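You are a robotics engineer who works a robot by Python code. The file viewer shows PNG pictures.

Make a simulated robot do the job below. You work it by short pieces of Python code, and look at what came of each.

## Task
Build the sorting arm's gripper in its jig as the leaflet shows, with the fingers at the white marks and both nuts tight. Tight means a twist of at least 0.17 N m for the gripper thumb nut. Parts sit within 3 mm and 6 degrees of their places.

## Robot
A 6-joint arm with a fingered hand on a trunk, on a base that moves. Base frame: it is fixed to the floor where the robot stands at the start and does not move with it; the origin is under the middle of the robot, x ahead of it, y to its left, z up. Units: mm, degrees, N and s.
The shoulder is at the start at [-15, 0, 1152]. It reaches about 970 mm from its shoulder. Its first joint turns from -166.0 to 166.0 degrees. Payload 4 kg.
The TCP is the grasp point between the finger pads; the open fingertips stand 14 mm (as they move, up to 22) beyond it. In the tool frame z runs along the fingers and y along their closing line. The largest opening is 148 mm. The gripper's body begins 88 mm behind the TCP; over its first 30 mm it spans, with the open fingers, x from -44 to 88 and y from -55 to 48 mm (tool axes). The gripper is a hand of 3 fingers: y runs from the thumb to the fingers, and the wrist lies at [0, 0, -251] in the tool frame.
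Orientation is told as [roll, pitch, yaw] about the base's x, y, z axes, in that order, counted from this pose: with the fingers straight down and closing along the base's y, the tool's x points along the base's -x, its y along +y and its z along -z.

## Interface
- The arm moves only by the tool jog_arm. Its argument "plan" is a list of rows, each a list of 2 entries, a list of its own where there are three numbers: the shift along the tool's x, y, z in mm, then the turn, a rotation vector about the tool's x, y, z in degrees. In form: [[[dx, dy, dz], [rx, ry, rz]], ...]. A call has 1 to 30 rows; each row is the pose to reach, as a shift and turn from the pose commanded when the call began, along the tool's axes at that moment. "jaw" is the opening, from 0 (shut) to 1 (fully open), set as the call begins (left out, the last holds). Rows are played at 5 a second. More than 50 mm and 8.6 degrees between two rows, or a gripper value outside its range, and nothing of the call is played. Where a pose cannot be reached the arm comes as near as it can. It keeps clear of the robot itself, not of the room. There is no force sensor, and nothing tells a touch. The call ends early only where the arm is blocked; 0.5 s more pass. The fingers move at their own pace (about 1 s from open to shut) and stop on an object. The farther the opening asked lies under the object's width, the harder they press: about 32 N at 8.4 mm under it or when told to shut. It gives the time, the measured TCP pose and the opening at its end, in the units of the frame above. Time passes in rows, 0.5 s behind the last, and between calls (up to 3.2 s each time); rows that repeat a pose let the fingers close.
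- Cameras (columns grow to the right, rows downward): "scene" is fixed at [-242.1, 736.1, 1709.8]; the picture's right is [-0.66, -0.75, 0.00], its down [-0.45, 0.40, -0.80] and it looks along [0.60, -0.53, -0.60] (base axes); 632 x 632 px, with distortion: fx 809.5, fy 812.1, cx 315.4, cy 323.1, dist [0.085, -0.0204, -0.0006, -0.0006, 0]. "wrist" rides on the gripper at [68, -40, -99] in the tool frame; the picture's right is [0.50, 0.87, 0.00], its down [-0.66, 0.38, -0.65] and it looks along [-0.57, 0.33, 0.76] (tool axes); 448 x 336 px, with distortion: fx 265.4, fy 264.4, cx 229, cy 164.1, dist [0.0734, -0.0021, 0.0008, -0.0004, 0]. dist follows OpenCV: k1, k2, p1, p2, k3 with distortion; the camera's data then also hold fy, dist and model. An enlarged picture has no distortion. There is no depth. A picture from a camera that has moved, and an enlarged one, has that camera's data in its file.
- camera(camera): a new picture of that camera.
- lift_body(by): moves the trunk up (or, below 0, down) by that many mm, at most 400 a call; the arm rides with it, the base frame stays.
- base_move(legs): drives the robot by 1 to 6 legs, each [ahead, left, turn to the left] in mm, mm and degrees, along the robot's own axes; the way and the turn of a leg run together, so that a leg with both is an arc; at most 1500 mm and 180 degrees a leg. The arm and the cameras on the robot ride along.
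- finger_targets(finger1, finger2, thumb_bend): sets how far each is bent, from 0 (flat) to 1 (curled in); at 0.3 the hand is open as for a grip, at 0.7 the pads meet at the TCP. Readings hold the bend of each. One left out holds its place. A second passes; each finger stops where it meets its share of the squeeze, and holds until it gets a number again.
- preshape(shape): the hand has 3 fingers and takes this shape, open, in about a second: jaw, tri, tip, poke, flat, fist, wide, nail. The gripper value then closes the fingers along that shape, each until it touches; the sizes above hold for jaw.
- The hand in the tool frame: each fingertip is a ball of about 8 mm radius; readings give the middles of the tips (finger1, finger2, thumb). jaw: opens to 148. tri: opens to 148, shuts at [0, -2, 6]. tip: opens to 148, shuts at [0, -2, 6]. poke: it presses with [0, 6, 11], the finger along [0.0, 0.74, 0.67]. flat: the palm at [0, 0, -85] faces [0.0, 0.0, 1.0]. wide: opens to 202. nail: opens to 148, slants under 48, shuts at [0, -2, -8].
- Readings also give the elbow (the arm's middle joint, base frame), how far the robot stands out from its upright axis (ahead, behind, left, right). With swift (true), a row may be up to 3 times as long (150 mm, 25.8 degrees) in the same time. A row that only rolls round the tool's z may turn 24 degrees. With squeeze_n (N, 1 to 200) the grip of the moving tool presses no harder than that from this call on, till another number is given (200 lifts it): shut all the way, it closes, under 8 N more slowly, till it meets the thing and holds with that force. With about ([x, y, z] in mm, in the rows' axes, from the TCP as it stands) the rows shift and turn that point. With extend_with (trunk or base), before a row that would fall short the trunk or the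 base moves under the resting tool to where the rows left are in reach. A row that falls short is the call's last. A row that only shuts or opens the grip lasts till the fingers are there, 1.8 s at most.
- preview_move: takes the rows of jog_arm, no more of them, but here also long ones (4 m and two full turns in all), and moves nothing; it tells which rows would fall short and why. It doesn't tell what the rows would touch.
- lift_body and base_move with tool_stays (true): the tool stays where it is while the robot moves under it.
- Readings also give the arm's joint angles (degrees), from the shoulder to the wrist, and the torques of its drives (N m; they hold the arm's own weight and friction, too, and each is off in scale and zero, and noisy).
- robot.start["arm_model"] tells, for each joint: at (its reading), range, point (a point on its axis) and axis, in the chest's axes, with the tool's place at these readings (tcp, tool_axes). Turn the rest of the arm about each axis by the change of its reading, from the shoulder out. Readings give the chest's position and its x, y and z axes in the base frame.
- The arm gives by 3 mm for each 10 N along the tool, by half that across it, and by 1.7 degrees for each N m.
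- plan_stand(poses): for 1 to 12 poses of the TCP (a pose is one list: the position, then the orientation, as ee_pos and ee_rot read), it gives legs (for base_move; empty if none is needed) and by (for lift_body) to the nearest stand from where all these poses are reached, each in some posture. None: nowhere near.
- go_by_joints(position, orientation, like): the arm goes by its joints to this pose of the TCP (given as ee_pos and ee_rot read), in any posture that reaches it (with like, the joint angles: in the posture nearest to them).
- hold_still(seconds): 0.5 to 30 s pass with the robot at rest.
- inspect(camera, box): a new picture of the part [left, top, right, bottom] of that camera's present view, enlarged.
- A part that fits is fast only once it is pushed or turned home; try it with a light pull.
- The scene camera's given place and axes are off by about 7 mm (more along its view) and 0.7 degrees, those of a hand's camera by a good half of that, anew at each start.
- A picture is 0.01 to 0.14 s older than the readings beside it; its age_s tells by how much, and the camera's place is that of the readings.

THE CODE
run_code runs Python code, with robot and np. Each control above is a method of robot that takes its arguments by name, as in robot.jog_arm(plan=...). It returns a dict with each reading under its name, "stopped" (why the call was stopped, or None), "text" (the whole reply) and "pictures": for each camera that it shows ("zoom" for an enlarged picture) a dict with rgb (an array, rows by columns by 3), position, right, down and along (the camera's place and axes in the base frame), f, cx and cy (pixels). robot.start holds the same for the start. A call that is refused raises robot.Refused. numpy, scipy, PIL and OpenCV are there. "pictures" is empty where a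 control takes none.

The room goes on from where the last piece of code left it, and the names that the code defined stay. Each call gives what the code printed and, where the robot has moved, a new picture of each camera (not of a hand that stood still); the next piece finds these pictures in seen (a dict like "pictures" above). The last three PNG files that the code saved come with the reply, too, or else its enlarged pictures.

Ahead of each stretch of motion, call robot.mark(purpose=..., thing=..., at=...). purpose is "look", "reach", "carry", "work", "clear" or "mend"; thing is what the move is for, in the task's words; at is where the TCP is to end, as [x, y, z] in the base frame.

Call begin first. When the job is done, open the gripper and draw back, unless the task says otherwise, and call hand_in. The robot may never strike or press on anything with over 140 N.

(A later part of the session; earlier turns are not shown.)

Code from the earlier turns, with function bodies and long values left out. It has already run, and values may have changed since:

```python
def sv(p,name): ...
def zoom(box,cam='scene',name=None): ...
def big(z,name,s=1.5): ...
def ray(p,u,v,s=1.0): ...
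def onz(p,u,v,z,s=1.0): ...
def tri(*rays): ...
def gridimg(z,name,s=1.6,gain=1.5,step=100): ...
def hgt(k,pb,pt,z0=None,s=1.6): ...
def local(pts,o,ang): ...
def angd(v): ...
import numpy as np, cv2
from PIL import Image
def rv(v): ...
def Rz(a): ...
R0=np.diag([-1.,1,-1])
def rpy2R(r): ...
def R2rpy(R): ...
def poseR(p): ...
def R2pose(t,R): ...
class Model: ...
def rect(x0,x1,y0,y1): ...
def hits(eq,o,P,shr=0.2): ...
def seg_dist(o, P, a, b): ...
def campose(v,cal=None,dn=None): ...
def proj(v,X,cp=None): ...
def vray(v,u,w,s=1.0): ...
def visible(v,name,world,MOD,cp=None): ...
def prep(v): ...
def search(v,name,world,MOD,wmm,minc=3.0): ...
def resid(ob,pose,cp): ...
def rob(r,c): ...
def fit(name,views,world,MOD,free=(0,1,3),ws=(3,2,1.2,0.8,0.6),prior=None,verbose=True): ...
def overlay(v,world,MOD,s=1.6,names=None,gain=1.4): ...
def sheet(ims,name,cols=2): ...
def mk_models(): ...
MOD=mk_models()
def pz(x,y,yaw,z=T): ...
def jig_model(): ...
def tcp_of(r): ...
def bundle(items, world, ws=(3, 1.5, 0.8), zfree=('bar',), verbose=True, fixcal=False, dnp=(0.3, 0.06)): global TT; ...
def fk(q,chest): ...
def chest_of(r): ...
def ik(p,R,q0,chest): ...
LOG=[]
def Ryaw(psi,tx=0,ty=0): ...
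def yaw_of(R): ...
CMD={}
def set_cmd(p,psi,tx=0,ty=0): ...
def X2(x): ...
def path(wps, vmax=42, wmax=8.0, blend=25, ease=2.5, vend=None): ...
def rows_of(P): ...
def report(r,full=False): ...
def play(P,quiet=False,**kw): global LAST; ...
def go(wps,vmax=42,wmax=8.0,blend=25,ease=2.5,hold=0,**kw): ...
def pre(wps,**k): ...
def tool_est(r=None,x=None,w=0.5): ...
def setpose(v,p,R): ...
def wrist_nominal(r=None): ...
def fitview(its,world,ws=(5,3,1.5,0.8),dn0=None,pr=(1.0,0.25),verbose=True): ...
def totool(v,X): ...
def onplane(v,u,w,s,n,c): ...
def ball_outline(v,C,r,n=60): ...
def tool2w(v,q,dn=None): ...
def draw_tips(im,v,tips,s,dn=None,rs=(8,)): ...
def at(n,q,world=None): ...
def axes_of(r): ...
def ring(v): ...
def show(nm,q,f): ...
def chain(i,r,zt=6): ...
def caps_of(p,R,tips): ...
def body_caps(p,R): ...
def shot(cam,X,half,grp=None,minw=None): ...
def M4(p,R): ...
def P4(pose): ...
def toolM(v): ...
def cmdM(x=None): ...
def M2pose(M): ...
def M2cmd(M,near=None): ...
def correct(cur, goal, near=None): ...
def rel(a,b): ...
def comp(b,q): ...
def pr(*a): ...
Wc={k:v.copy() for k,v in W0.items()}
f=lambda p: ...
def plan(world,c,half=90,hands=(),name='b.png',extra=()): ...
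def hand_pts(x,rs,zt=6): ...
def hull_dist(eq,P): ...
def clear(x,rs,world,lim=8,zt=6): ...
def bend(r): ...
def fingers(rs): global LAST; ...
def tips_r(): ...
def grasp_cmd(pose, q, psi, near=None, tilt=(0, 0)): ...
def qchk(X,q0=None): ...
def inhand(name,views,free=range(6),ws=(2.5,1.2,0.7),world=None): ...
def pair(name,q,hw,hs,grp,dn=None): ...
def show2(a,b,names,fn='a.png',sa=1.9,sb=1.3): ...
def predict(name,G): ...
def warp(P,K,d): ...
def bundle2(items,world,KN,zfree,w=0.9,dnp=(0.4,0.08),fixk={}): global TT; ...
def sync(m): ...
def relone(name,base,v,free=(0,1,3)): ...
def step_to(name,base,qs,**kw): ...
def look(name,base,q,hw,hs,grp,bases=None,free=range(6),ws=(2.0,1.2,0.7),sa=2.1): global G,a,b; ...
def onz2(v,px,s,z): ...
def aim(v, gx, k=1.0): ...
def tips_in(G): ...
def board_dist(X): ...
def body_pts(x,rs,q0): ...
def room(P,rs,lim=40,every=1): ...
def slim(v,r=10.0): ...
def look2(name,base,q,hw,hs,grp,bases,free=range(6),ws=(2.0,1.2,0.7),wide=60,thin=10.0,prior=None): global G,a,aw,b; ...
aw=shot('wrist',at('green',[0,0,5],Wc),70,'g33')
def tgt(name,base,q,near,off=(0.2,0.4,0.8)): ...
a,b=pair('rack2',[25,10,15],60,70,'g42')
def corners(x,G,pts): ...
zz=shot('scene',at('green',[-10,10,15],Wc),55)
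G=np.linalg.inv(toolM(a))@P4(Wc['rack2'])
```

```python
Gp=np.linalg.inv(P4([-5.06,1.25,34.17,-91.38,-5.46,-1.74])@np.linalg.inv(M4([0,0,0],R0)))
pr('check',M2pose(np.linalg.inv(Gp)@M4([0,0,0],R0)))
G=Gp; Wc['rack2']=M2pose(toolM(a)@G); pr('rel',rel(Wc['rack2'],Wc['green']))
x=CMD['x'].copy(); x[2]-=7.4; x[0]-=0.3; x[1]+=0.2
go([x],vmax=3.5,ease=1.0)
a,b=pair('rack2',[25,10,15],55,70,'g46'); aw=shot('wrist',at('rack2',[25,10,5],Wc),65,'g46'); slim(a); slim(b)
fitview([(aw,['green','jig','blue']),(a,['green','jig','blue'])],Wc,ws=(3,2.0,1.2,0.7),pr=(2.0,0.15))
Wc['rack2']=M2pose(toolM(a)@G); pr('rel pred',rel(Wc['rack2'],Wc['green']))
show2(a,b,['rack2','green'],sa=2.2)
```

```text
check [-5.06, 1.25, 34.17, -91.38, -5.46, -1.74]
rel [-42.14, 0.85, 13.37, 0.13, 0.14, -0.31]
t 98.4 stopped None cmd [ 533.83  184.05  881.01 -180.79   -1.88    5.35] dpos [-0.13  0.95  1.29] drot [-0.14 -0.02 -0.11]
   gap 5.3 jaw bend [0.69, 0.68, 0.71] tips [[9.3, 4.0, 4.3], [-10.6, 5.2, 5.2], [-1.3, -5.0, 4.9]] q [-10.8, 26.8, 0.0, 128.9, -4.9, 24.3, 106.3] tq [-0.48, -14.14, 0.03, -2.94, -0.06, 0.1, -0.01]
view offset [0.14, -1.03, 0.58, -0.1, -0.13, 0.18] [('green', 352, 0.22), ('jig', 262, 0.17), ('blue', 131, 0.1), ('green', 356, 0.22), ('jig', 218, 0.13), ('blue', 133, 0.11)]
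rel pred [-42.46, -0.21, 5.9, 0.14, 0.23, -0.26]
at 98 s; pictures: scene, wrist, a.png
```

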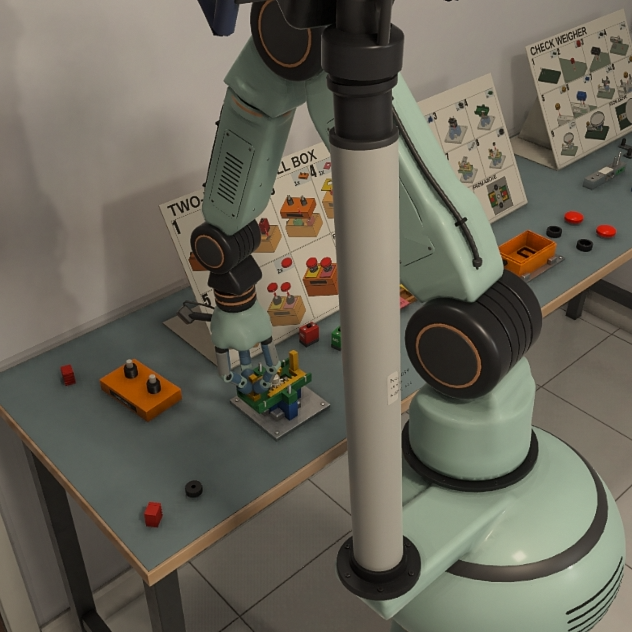

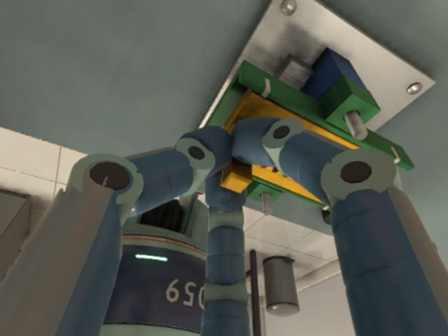

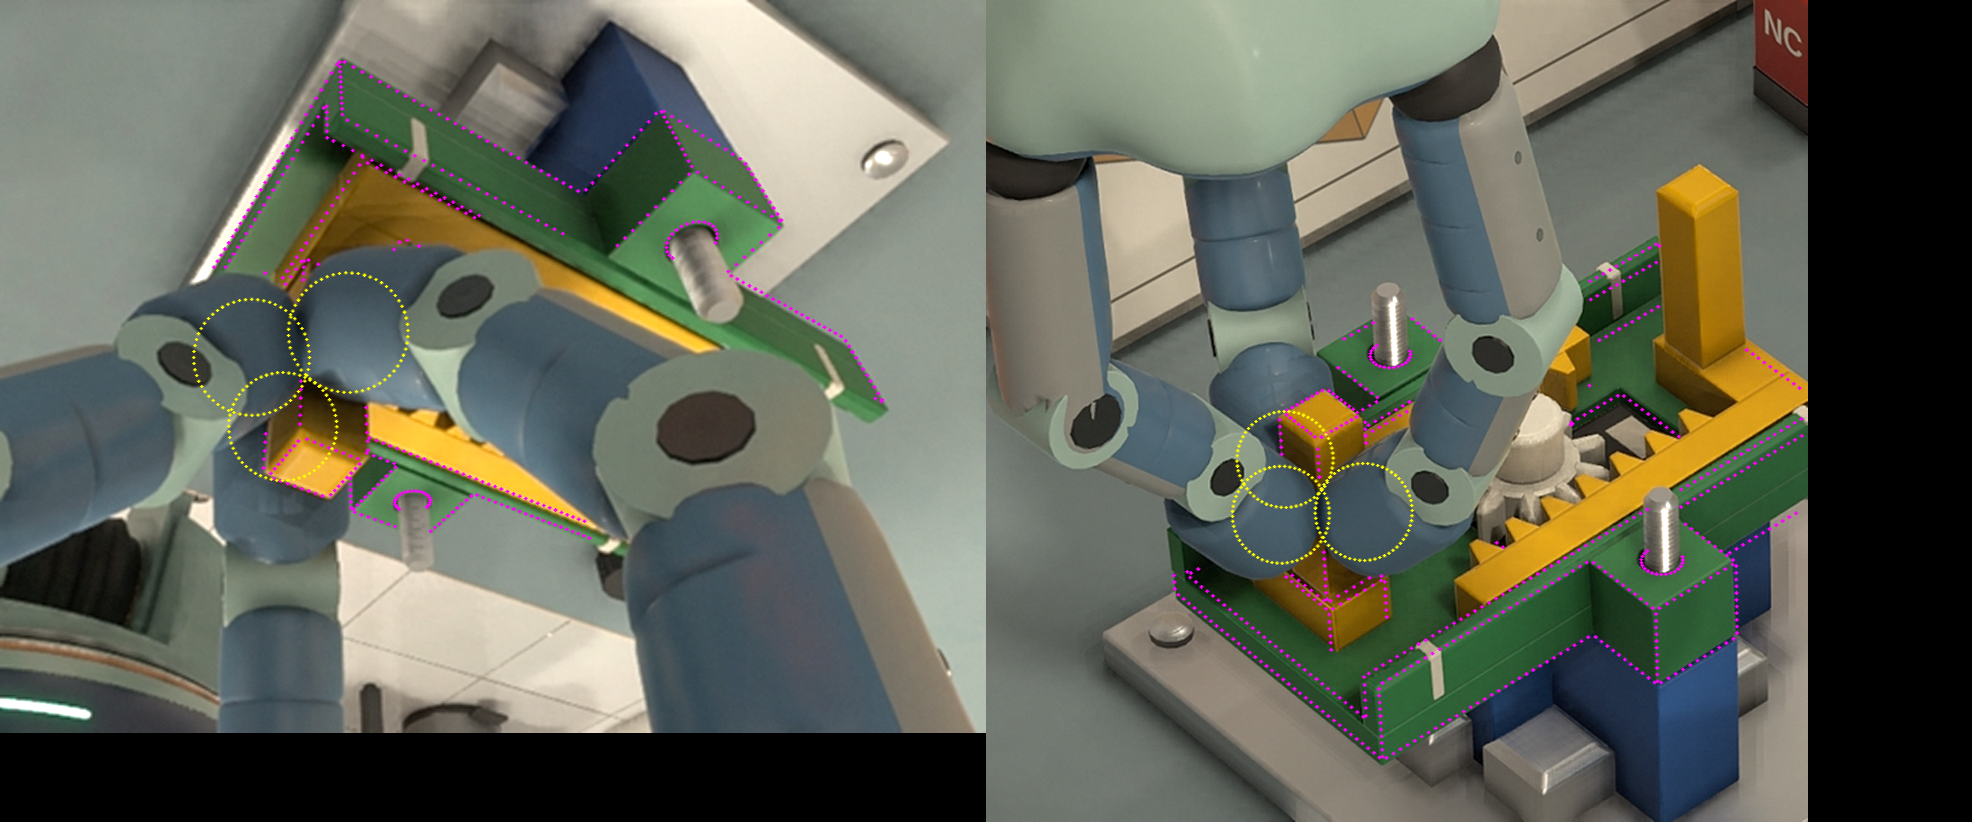

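```python
import linecache
ks=[k for k in linecache.cache if k.startswith('code')]; print(ks)
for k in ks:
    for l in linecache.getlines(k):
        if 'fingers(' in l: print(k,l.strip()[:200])
for i,(x,r) in enumerate(LOG):
    t=np.array(r['fingertips']); print(i,r['clock'],np.round(x,0).tolist(),np.round(np.hypot(t[:,0],t[:,1]),1).tolist(),t[:,2].tolist())
for r_ in (82,76,60,40,24,20,16,12): pr(r_,*chain(2,r_))
```

```text
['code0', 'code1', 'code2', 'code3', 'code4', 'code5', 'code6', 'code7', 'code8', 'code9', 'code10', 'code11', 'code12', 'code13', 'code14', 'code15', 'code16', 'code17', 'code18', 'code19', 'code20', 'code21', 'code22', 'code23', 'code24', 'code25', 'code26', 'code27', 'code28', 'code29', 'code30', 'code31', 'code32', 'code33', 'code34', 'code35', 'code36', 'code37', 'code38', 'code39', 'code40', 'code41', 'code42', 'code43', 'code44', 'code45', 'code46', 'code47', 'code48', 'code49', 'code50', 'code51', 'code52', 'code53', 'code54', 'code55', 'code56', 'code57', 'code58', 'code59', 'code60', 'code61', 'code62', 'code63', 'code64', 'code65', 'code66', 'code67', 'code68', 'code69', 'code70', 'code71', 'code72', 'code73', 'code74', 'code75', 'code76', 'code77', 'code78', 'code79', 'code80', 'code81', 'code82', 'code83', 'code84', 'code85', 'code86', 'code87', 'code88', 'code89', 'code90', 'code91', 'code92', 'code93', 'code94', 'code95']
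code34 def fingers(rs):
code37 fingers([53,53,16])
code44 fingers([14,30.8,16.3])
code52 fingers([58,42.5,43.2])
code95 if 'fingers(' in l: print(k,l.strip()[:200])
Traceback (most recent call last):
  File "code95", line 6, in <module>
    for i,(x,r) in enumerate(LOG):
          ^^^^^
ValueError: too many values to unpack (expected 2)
at 98 s; pictures: none, as the robot has not moved
```

```python
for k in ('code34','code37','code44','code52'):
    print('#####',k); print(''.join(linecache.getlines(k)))
for i,l in enumerate(LOG):
    r=[e for e in l if isinstance(e,dict) and 'fingertips' in e][0]; t=np.array(r['fingertips']); print(i,r['clock'],np.round(l[0],0).tolist(),np.round(np.hypot(t[:,0],t[:,1]),1).tolist(),t[:,2].tolist(), r['joint torques'][-1])
for r_ in (82,76,60,40,24,20,16,12): pr(r_,*chain(2,r_))
```

```text
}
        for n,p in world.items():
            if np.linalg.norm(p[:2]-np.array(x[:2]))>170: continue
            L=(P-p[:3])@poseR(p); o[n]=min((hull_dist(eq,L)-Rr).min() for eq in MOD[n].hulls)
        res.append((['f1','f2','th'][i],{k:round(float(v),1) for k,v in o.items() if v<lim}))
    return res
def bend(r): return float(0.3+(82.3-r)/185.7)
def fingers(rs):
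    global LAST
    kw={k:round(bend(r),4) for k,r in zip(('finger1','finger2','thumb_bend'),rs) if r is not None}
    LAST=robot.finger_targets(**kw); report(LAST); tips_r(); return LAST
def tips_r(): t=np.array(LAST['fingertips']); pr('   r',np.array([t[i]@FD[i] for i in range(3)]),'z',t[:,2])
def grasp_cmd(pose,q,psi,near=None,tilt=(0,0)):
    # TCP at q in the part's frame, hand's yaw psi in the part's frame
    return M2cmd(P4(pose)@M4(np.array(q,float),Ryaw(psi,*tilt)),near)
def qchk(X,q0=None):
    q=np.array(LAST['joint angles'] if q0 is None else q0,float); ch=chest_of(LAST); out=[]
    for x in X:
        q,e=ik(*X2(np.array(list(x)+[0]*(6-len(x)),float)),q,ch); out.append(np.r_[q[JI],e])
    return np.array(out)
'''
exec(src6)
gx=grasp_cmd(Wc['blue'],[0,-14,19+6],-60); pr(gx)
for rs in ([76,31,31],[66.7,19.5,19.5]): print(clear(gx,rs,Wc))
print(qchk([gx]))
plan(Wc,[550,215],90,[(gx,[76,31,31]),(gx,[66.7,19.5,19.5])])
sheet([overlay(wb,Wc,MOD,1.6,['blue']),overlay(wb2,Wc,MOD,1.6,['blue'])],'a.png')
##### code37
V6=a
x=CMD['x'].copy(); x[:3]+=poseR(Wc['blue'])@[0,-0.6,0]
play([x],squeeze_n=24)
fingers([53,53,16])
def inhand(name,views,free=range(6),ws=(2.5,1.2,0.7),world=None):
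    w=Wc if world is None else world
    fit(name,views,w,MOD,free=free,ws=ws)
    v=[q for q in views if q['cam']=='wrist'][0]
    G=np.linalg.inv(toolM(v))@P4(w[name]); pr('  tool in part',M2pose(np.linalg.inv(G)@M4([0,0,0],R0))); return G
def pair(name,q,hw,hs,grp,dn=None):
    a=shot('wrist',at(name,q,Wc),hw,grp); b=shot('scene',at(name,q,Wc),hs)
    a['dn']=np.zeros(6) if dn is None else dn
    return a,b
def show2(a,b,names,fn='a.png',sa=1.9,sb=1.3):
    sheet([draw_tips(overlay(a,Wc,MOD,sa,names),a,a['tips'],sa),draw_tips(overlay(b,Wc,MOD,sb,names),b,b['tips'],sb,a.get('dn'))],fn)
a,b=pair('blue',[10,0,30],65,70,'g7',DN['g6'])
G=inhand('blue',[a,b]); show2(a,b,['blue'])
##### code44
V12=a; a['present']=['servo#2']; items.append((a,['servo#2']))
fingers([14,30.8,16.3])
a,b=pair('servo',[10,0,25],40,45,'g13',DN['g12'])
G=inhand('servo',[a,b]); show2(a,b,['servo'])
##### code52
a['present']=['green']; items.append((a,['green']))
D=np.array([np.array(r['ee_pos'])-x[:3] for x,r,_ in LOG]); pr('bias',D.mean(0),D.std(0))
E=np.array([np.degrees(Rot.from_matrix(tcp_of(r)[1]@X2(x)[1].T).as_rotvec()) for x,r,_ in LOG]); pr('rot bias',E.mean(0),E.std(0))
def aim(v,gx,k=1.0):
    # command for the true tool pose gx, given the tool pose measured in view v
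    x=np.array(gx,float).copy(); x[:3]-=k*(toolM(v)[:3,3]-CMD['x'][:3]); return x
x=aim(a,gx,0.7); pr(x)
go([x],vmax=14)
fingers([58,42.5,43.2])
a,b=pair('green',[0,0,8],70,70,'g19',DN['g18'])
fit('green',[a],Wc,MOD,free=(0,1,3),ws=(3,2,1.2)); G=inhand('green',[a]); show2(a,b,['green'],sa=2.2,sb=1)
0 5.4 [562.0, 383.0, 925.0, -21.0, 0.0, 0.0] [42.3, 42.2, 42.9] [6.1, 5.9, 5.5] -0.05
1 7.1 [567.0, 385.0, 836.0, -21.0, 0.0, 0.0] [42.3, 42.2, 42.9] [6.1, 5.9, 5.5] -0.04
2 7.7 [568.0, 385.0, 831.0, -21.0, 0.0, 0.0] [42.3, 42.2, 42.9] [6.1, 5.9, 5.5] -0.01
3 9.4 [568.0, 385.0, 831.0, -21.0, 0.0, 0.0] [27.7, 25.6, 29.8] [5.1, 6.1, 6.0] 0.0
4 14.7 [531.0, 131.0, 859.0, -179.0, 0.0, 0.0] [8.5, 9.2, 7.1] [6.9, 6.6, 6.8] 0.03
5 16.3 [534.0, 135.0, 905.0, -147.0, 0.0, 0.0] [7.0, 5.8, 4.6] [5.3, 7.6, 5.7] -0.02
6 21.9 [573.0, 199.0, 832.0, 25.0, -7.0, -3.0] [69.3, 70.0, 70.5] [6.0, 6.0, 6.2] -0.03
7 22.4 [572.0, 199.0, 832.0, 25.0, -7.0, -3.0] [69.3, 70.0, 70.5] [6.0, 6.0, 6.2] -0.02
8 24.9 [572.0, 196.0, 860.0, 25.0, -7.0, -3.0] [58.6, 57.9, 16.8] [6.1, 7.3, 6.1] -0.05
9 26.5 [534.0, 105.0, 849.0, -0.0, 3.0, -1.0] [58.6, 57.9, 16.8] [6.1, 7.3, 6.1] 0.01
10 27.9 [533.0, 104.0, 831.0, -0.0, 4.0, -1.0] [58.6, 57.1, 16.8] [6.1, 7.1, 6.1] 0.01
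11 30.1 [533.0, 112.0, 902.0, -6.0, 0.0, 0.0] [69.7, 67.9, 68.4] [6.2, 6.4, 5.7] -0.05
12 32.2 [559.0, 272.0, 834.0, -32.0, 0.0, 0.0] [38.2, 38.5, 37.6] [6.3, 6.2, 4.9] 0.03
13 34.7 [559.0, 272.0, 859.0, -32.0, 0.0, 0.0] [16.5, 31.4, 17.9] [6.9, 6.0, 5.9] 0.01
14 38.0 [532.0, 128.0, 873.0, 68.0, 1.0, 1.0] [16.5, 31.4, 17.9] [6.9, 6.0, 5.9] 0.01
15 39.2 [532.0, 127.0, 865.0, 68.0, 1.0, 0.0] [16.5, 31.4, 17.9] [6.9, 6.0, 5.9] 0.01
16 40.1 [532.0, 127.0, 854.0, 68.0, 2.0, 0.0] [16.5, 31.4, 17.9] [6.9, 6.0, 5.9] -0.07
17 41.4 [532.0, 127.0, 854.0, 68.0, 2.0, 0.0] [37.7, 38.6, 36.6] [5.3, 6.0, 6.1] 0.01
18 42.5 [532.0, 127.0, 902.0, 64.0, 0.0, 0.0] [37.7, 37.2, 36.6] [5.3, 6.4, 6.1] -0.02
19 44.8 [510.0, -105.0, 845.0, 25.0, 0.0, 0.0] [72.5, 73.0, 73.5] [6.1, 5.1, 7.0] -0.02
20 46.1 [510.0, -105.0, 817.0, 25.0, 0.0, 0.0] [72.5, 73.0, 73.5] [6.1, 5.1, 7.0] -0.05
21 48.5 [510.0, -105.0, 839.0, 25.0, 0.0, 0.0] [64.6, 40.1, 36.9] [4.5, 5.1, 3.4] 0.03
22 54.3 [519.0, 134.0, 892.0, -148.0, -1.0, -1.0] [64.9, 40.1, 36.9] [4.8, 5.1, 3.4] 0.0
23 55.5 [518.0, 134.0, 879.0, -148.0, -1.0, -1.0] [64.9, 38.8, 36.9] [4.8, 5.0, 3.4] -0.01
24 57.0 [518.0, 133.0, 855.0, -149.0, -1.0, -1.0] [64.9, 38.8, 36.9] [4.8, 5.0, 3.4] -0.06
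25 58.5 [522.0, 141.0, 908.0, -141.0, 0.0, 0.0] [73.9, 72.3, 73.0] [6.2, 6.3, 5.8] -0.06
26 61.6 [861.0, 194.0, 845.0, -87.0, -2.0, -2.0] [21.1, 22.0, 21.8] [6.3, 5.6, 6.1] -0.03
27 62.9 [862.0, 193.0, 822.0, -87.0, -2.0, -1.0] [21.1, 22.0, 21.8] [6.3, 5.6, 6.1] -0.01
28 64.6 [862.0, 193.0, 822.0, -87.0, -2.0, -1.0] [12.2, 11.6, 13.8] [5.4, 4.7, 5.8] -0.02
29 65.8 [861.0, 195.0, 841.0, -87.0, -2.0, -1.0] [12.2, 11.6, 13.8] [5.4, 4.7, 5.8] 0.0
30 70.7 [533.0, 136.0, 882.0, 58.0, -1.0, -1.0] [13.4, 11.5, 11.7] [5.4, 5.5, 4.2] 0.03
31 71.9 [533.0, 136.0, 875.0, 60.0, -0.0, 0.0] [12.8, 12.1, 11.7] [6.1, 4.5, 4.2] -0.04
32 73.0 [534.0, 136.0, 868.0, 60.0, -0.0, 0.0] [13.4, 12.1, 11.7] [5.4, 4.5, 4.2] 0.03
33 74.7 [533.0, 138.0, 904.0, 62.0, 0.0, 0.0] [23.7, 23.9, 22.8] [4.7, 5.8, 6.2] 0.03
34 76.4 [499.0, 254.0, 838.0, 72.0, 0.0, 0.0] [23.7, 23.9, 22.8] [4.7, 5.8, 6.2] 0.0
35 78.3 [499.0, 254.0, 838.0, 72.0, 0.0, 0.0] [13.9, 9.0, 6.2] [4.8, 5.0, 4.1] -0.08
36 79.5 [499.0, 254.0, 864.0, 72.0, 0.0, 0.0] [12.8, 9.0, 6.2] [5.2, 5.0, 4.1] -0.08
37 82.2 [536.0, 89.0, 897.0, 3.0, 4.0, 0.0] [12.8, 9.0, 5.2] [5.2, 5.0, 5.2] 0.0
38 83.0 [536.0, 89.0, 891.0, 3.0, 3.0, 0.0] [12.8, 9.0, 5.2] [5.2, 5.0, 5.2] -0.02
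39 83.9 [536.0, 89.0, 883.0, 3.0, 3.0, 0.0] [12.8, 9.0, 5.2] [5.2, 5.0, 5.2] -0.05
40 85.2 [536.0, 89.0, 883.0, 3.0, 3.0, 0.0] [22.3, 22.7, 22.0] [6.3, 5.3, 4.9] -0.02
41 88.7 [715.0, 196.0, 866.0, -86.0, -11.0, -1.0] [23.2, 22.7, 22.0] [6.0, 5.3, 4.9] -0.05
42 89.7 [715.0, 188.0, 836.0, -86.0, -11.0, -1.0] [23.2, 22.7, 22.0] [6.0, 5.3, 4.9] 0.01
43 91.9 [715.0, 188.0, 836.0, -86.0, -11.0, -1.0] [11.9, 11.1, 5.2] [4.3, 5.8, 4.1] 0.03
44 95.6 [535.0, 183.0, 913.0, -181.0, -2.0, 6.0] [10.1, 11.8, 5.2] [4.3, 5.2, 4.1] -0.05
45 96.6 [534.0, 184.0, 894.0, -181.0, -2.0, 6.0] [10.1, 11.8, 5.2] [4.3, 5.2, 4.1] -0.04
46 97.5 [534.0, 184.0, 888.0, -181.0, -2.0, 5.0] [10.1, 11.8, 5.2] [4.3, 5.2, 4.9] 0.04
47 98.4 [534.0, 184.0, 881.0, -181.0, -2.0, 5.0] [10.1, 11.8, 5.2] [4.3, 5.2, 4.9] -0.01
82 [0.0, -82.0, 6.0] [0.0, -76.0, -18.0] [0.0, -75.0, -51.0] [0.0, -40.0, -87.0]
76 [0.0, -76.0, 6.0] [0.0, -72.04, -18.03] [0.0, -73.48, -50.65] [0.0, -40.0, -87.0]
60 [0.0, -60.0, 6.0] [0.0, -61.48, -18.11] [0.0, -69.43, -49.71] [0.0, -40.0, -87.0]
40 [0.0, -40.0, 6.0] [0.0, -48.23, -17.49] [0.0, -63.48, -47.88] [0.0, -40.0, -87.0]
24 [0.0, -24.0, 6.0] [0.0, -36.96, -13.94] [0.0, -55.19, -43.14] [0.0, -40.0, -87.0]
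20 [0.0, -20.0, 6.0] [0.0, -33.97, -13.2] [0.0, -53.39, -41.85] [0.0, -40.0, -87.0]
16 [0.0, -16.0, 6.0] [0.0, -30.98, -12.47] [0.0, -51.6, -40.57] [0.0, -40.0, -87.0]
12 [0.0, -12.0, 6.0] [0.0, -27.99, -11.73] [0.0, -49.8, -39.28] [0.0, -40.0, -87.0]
at 98 s; pictures: none, as the robot has not moved
```

```python
pr(Wc['bar']); print([np.round(h,1) for h in MOD['bar'].cyl] if MOD['bar'].cyl else None)
gx=grasp_cmd(Wc['bar'],[0,27.25,2.45+0.7+5.3],0,near=-45); pr('grasp',gx)
c=CMD['x'].copy()
w1=c+[0,2,42,0,0,0]
w2=np.array([520,-200,905,-62,0,0.]); xhov=gx+[0,0,30,0,0,0]
P=path([w1,w2,xhov],vmax=44,wmax=8.2,blend=25); print(len(P))
Q=qchk(P)
for x,q in zip(P,Q): print(np.round(x).tolist(),np.round(q).tolist(),[t for t in clear(x,[36,36,90],Wc,12) if t[1]])
room(P,[36,36,90],lim=50,every=2)
Gb=np.linalg.inv(M4(*X2(gx)))@P4(Wc['bar'])
w=dict(Wc); w['rack2']=comp(Wc['green'],[-42.4,-0.2,6.7,0]); w['bar']=comp(Wc['green'],[0,0,16.85+3,0])
xp=M2cmd(P4(w['bar'])@np.linalg.inv(Gb),-89); pr('place',xp); print(qchk([xp]))
print(clear(xp,[24.5,24.5,77.5],w,12)); print(clear(xp,[34,34,88],w,12))
plan(w,[533,136],90,[(xp,[24.5,24.5,77.5]),(xp,[34,34,88])])
```

```text
[495.14, -269.38, 812.4, -44.75, 0.0, 0.0]
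None
grasp [514.32, -250.03, 820.85, -44.75, 0.0, 0.0]
20
[534.0, 185.0, 895.0, -181.0, -2.0, 5.0] [-11.0, 25.0, 129.0, -4.0, 26.0, 106.0, 0.0] []
[534.0, 177.0, 919.0, -178.0, -2.0, 5.0] [-10.0, 21.0, 129.0, -4.0, 29.0, 101.0, 0.0] []
[533.0, 151.0, 921.0, -170.0, -2.0, 5.0] [-6.0, 20.0, 131.0, -4.0, 29.0, 89.0, 0.0] []
[532.0, 126.0, 920.0, -162.0, -2.0, 5.0] [-2.0, 20.0, 131.0, -3.0, 28.0, 77.0, 0.0] []
[531.0, 100.0, 919.0, -154.0, -1.0, 4.0] [3.0, 20.0, 132.0, -3.0, 27.0, 65.0, 0.0] []
[530.0, 74.0, 918.0, -146.0, -1.0, 4.0] [7.0, 20.0, 132.0, -2.0, 26.0, 52.0, 0.0] []
[529.0, 49.0, 917.0, -139.0, -1.0, 3.0] [11.0, 21.0, 132.0, -2.0, 25.0, 39.0, 0.0] []
[528.0, 23.0, 915.0, -131.0, -1.0, 3.0] [15.0, 21.0, 131.0, -1.0, 25.0, 27.0, 0.0] []
[527.0, -3.0, 914.0, -123.0, -1.0, 3.0] [19.0, 22.0, 130.0, 0.0, 25.0, 14.0, 0.0] []
[526.0, -28.0, 913.0, -115.0, -1.0, 2.0] [23.0, 23.0, 129.0, 1.0, 25.0, 1.0, 0.0] []
[525.0, -54.0, 912.0, -107.0, -1.0, 2.0] [27.0, 24.0, 127.0, 2.0, 26.0, -12.0, 0.0] []
[524.0, -79.0, 911.0, -99.0, -1.0, 2.0] [30.0, 25.0, 125.0, 4.0, 26.0, -24.0, 0.0] []
[523.0, -105.0, 909.0, -91.0, -0.0, 1.0] [34.0, 26.0, 123.0, 5.0, 27.0, -36.0, 0.0] []
[522.0, -131.0, 908.0, -83.0, -0.0, 1.0] [37.0, 28.0, 121.0, 6.0, 28.0, -48.0, 0.0] []
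[522.0, -156.0, 907.0, -75.0, -0.0, 1.0] [40.0, 29.0, 118.0, 6.0, 29.0, -60.0, 0.0] []
[521.0, -182.0, 905.0, -68.0, -0.0, 0.0] [42.0, 31.0, 115.0, 7.0, 30.0, -71.0, 0.0] []
[519.0, -207.0, 896.0, -60.0, -0.0, 0.0] [45.0, 34.0, 112.0, 8.0, 31.0, -82.0, 0.0] []
[517.0, -230.0, 873.0, -52.0, 0.0, 0.0] [47.0, 38.0, 108.0, 8.0, 30.0, -92.0, 0.0] []
[515.0, -245.0, 857.0, -47.0, 0.0, 0.0] [48.0, 41.0, 106.0, 9.0, 29.0, -99.0, 0.0] []
[514.0, -250.0, 851.0, -45.0, 0.0, 0.0] [48.0, 42.0, 105.0, 9.0, 29.0, -101.0, 0.0] []
[534.0, 185.0, 895.0, -181.0, -2.0, 5.0] [-11.0, 25.0, 129.0, -4.0, 26.0, 106.0] {}
[533.0, 151.0, 921.0, -170.0, -2.0, 5.0] [-6.0, 20.0, 131.0, -4.0, 29.0, 89.0] {}
[531.0, 100.0, 919.0, -154.0, -1.0, 4.0] [3.0, 20.0, 132.0, -3.0, 27.0, 65.0] {}
[529.0, 49.0, 917.0, -139.0, -1.0, 3.0] [11.0, 21.0, 132.0, -2.0, 25.0, 39.0] {}
[527.0, -3.0, 914.0, -123.0, -1.0, 3.0] [19.0, 22.0, 130.0, 0.0, 25.0, 14.0] {}
[525.0, -54.0, 912.0, -107.0, -1.0, 2.0] [27.0, 24.0, 127.0, 2.0, 26.0, -12.0] {}
[523.0, -105.0, 909.0, -91.0, -0.0, 1.0] [34.0, 26.0, 123.0, 5.0, 27.0, -36.0] {}
[522.0, -156.0, 907.0, -75.0, -0.0, 1.0] [40.0, 29.0, 118.0, 6.0, 29.0, -60.0] {}
[519.0, -207.0, 896.0, -60.0, -0.0, 0.0] [45.0, 34.0, 112.0, 8.0, 31.0, -82.0] {}
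[515.0, -245.0, 857.0, -47.0, 0.0, 0.0] [48.0, 41.0, 106.0, 9.0, 29.0, -99.0] {}
[514.0, -250.0, 851.0, -45.0, 0.0, 0.0] [48.0, 42.0, 105.0, 9.0, 29.0, -101.0] {}
place [560.75, 136.1, 870.48, -89.41, 0.0, 0.0]
[[ -2.   28.3 129.4  -0.7  16.5   2.3   0. ]]
[('f1', {'blue': 11.0, 'green': 5.0, 'rack2': 9.3, 'bar': -2.5}), ('f2', {'blue': 10.4, 'green': 5.0, 'rack2': 9.3, 'bar': -2.5}), ('th', {'blue': -0.2, 'green': -0.2, 'bar': -3.5})]
[('f1', {'green': 9.4, 'bar': 5.7}), ('f2', {'green': 9.4, 'bar': 5.7}), ('th', {'blue': 5.4, 'green': 8.4, 'bar': 4.0})]
at 98 s; pictures: b.png
```

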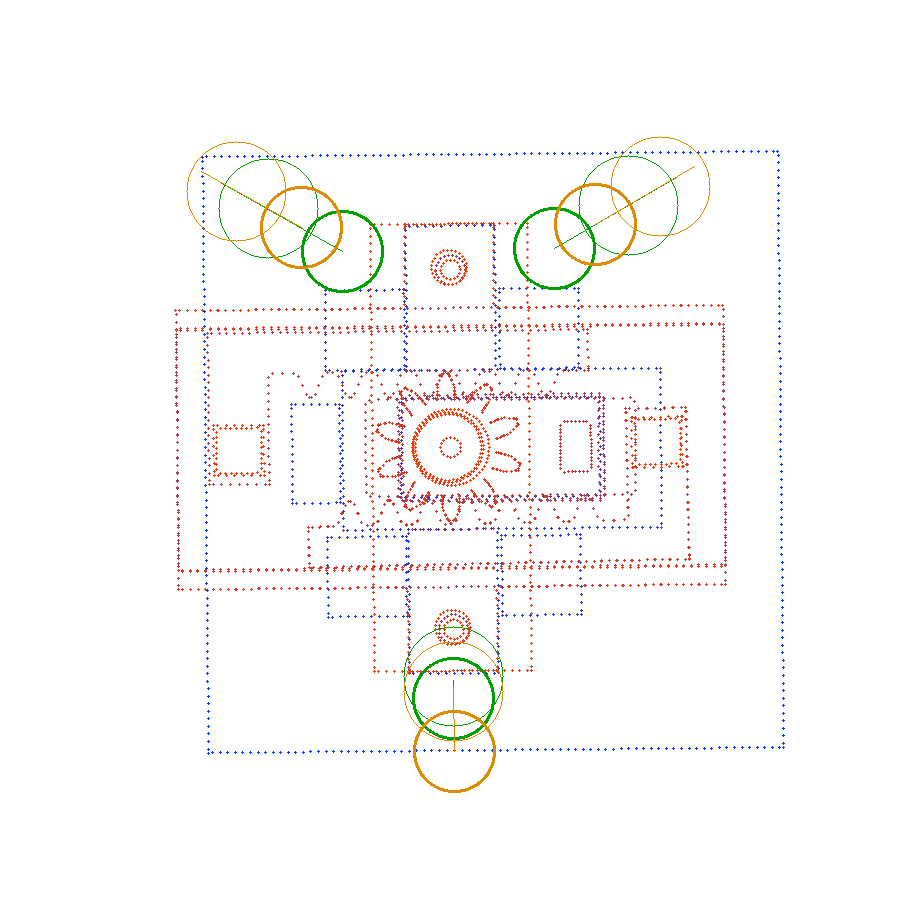

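```python
robot.mark(purpose='clear',thing='second rack (finger)',at=[float(v) for v in w1[:3]])
fingers([37,37,90])
robot.mark(purpose='reach',thing='bar',at=[float(v) for v in gx[:3]])
play(P)
Wc['rack2']=comp(Wc['green'],[-42.4,-0.2,6.7,0])
b1=shot('scene',at('green',[0,0,15],Wc),75)
for n in ('green','rack1','rack2','pinion'):
    w={k:q.copy() for k,q in Wc.items()}; fit(n,[b1],w,MOD,free=(0,1,3),ws=(1.5,0.7)); pr(n,'rel',rel(w[n],Wc['green']))
    if n!='green': Wc[n]=w[n]
a=shot('wrist',at('bar',[0,0,3],Wc),62,'g47'); a['dn']=np.zeros(6); slim(a)
sheet([draw_tips(overlay(a,Wc,MOD,2.2,['bar']),a,a['tips'],2.2),overlay(b1,Wc,MOD,1.3,['rack1','rack2','pinion','green'])],'a.png')
```

```text
t 99.7 stopped None cmd [ 533.83  184.05  881.01 -180.79   -1.88    5.35] dpos [-0.13  0.85  1.19] drot [-0.14 -0.02 -0.11]
   gap 52.3 fingers bend [0.59, 0.58, 0.59] tips [[25.3, 14.6, 6.1], [-26.0, 14.9, 6.1], [0.3, -46.9, 13.1]] q [-10.7, 26.9, 0.0, 128.9, -4.9, 24.2, 106.3] tq [-0.39, -14.1, -0.34, -3.35, 0.06, 0.14, -0.01]
   r [29.21, 29.97, 46.9] z [6.1, 6.1, 13.1]
t 104.2 stopped None cmd [ 514.32 -250.03  850.85  -44.75    0.      0.  ] dpos [-0.12  0.53  0.45] drot [ 0.14 -0.14  0.25]
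   gap 101.8 fingers bend [0.54, 0.54, 0.3] tips [[32.8, 18.0, 5.7], [-32.1, 18.8, 5.6], [0.0, -93.0, 2.3]] q [48.3, 41.9, 0.0, 105.2, 9.0, 29.2, -101.3] tq [1.8, -18.11, -0.26, -4.58, 0.06, 0.07, 0.0]
green [533.62, 135.72, 842.18, -89.44, 0.0, 0.0] n 583 mad 0.145
green rel [0.09, 0.12, 0.0, -0.03, 0.0, 0.0]
rack1 [534.46, 93.83, 848.86, 91.29, 0.37, 0.11] n 289 mad 0.076
rack1 rel [42.0, 0.53, 6.68, -179.29, -0.11, 0.37]
rack2 [533.03, 177.08, 848.88, -88.68, 0.0, 0.0] n 307 mad 0.108
rack2 rel [-41.27, -0.05, 6.7, 0.73, 0.0, 0.0]
pinion [533.43, 135.75, 849.23, 145.97, 0.0, 0.0] n 263 mad 0.167
pinion rel [0.06, -0.08, 7.05, -124.61, 0.0, 0.0]
at 104 s; pictures: scene, wrist, a.png
```

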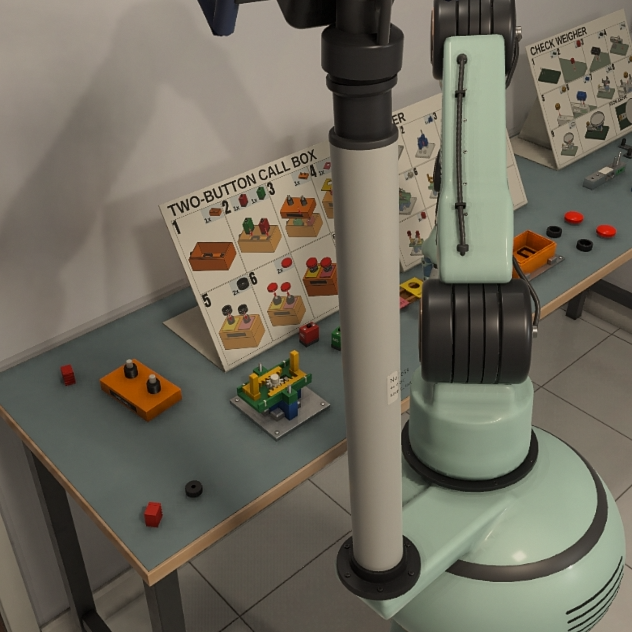

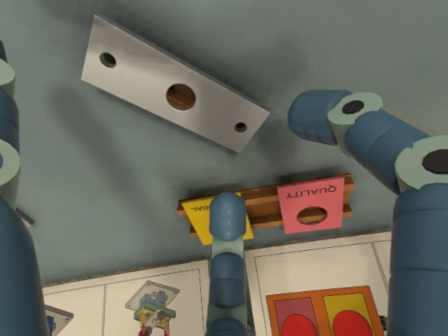

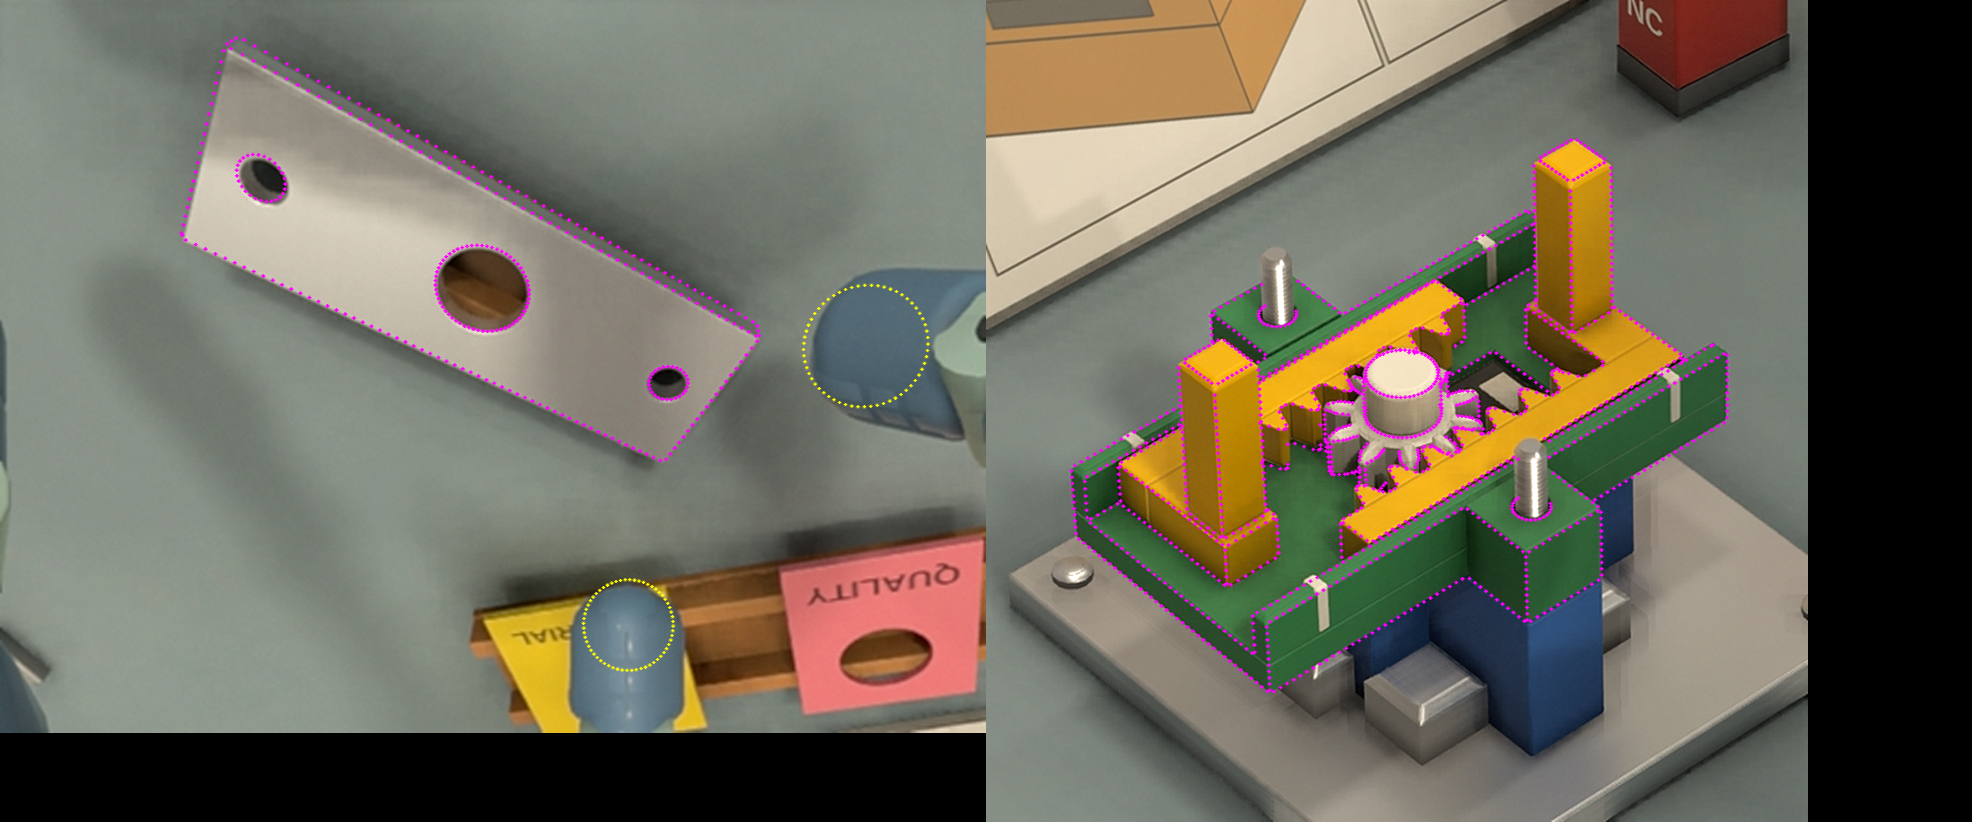

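```python
fit('bar',[a],Wc,MOD,free=(0,1,2,3),ws=(2,1.2,0.7)); pr(toolM(a)[:3,3])
Vb=a
gx=grasp_cmd(Wc['bar'],[0,27.25,2.45+0.6+5.6],0,near=-45); x=aim(a,gx,1.0); pr(gx,x)
go([x],vmax=14,ease=1.5)
a=shot('wrist',at('bar',[0,0,3],Wc),56,'g48'); a['dn']=np.zeros(6); slim(a)
w={k:q.copy() for k,q in Wc.items()}; fit('bar',[a],w,MOD,free=(0,1,2,3),ws=(2,1.2,0.7))
G=np.linalg.inv(toolM(a))@P4(w['bar']); pr('  tool in part',M2pose(np.linalg.inv(G)@M4([0,0,0],R0))); tips_in(G)
Image.fromarray(draw_tips(overlay(a,w,MOD,2.2,['bar']),a,a['tips'],2.2)).save('a.png')
```

```text
bar [495.71, -269.48, 811.94, -44.71, 0.0, 0.0] n 337 mad 0.153
[514.26, -249.76, 851.08]
[514.88, -250.11, 820.59, -44.71, 0.0, 0.0] [514.94, -250.38, 820.37, -44.71, 0.0, 0.0]
t 105.5 stopped None cmd [ 514.94 -250.38  820.37  -44.71    0.      0.  ] dpos [0.96 0.88 1.73] drot [0.   0.   0.01]
   gap 101.8 fingers bend [0.54, 0.54, 0.3] tips [[32.8, 18.0, 5.7], [-32.1, 18.8, 5.6], [0.0, -93.0, 2.3]] q [47.9, 45.9, 0.0, 104.0, 9.6, 26.6, -101.5] tq [1.55, -17.94, -0.07, -4.18, 0.09, -0.05, -0.03]
bar [495.2, -269.58, 812.21, -44.86, 0.0, 0.0] n 329 mad 0.132
  tool in part [0.48, 28.18, 9.03, 0.15, 0.0, 0.0]
tips in part [-32.37, 46.1, 3.33] [32.53, 47.07, 3.43] [0.73, -64.82, 6.73]
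at 105 s; pictures: scene, wrist, a.png
```

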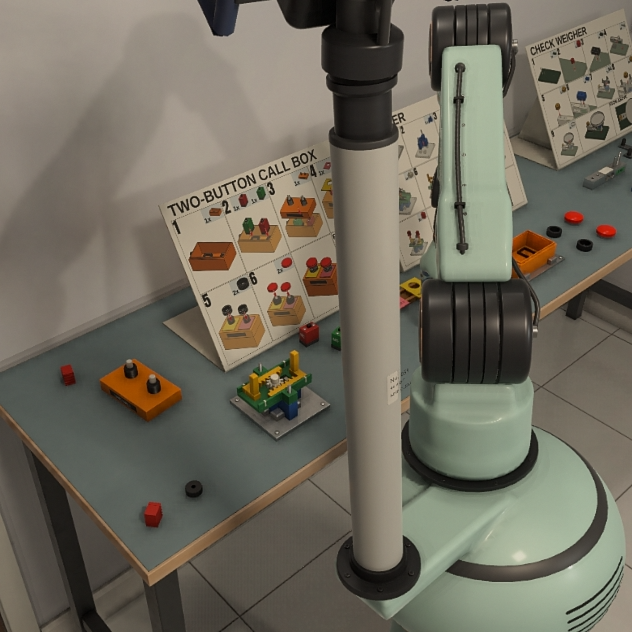

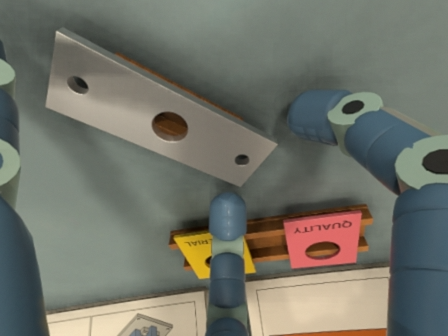

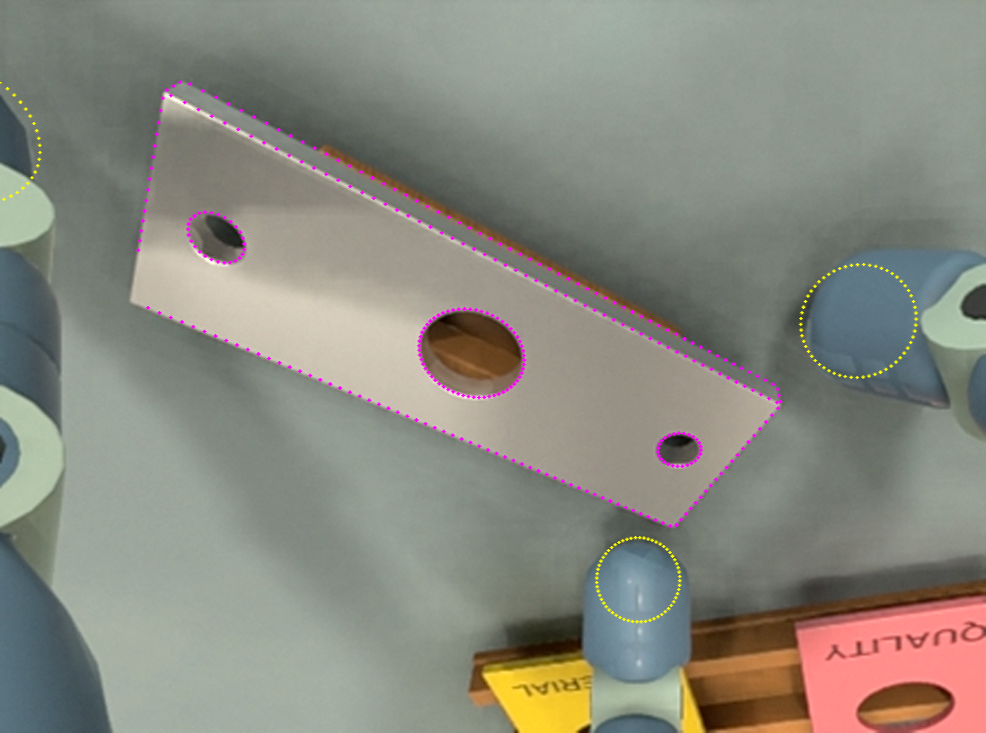

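```python
Wc['bar']=w['bar']
gx=grasp_cmd(Wc['bar'],[0,27.0,8.5],0,near=-45); x=aim(a,gx,1.0); pr(x-CMD['x'])
play([x],squeeze_n=16)
fingers([20.5,20.5,74])
a=shot('wrist',at('bar',[0,0,3],Wc),56,'g49'); a['dn']=np.zeros(6); slim(a)
G=inhand('bar',[a]); tips_in(G)
Image.fromarray(draw_tips(overlay(a,Wc,MOD,2.2,['bar']),a,a['tips'],2.2)).save('a.png')
```

```text
[-1.17, -0.5, -0.53, -0.15, 0.0, 0.0]
t 105.9 stopped None cmd [ 513.76 -250.88  819.84  -44.86    0.      0.  ] dpos [-0.06  1.58  2.06] drot [0.   0.   0.16]
   gap 101.8 fingers bend [0.54, 0.54, 0.3] tips [[32.8, 18.0, 5.7], [-32.1, 18.8, 5.6], [0.0, -93.0, 2.3]] q [48.0, 45.8, 0.0, 104.2, 9.7, 26.4, -101.7] tq [1.62, -18.82, -0.05, -4.06, 0.05, 0.02, -0.02]
t 107.2 stopped None cmd [ 513.76 -250.88  819.84  -44.86    0.      0.  ] dpos [-0.06  1.78  2.36] drot [0.   0.   0.16]
   gap 79.8 fingers bend [0.61, 0.6, 0.35] tips [[22.2, 10.7, 6.9], [-22.5, 11.0, 8.0], [-0.2, -80.7, 4.8]] q [48.0, 45.8, 0.0, 104.2, 9.7, 26.4, -101.7] tq [1.56, -18.35, -0.22, -4.28, 0.07, 0.02, -0.07]
   r [24.58, 24.98, 80.7] z [6.9, 8.0, 4.8]
bar [493.63, -271.09, 812.31, -44.55, -0.76, -0.01] n 297 mad 0.089
  tool in part [-0.39, 29.05, 8.99, -0.23, 0.54, 0.54]
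tips in part [-22.61, 39.91, 2.4] [22.08, 40.04, 0.88] [-0.56, -51.6, 3.44]
at 107 s; pictures: scene, wrist, a.png
```

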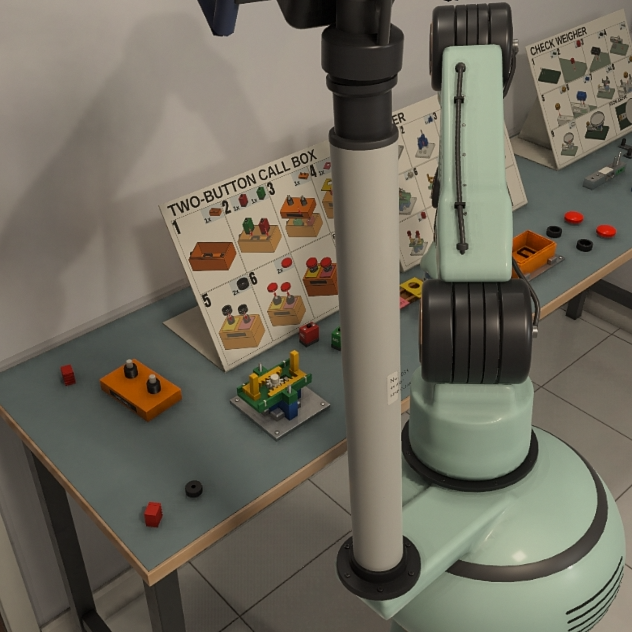

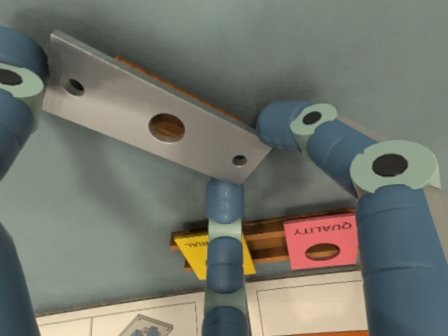

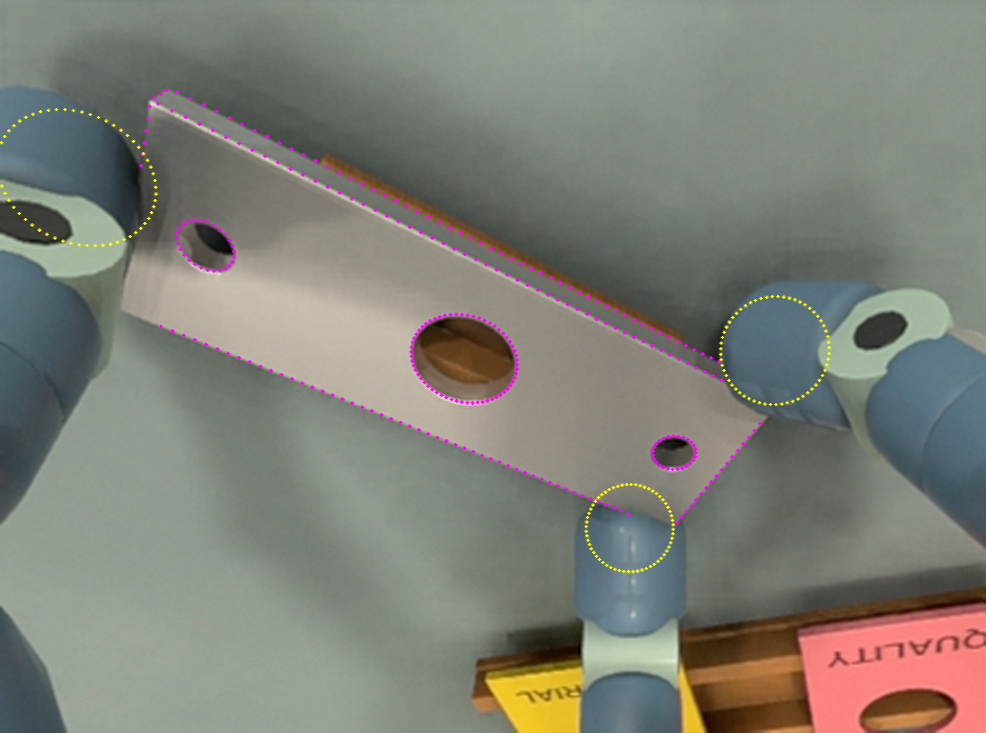

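```python
robot.mark(purpose='carry',thing='bar',at=[561.,136.,871.])
go([CMD['x']+[0,0,20,0,0,0]],vmax=12,ease=1.5); tips_r()
predict('bar',G)
a=shot('wrist',at('bar',[0,0,3],Wc),56,'g50'); a['dn']=np.zeros(6); slim(a)
G=inhand('bar',[a]); tips_in(G)
Image.fromarray(draw_tips(overlay(a,Wc,MOD,2.2,['bar']),a,a['tips'],2.2)).save('a.png')
```

```text
t 108.4 stopped None cmd [ 513.76 -250.88  839.84  -44.86    0.      0.  ] dpos [0.24 0.08 0.56] drot [0.   0.   0.16]
   gap 80.8 fingers bend [0.61, 0.61, 0.34] tips [[22.2, 10.7, 6.9], [-21.7, 11.1, 6.7], [-0.7, -82.3, 5.1]] q [48.2, 43.3, 0.0, 104.9, 9.1, 28.3, -101.2] tq [1.63, -18.55, -0.09, -4.45, 0.05, 0.16, -0.04]
   r [24.58, 24.34, 82.3] z [6.9, 6.7, 5.1]
bar [489.61, -271.71, 833.83, -42.81, 2.6, 1.38] n 131 mad 0.301
  tool in part [3.33, 31.91, 5.92, -1.97, -0.97, -2.78]
tips in part [-18.13, 43.24, -2.23] [25.7, 42.15, 0.12] [1.41, -50.44, 2.12]
at 108 s; pictures: scene, wrist, a.png
```

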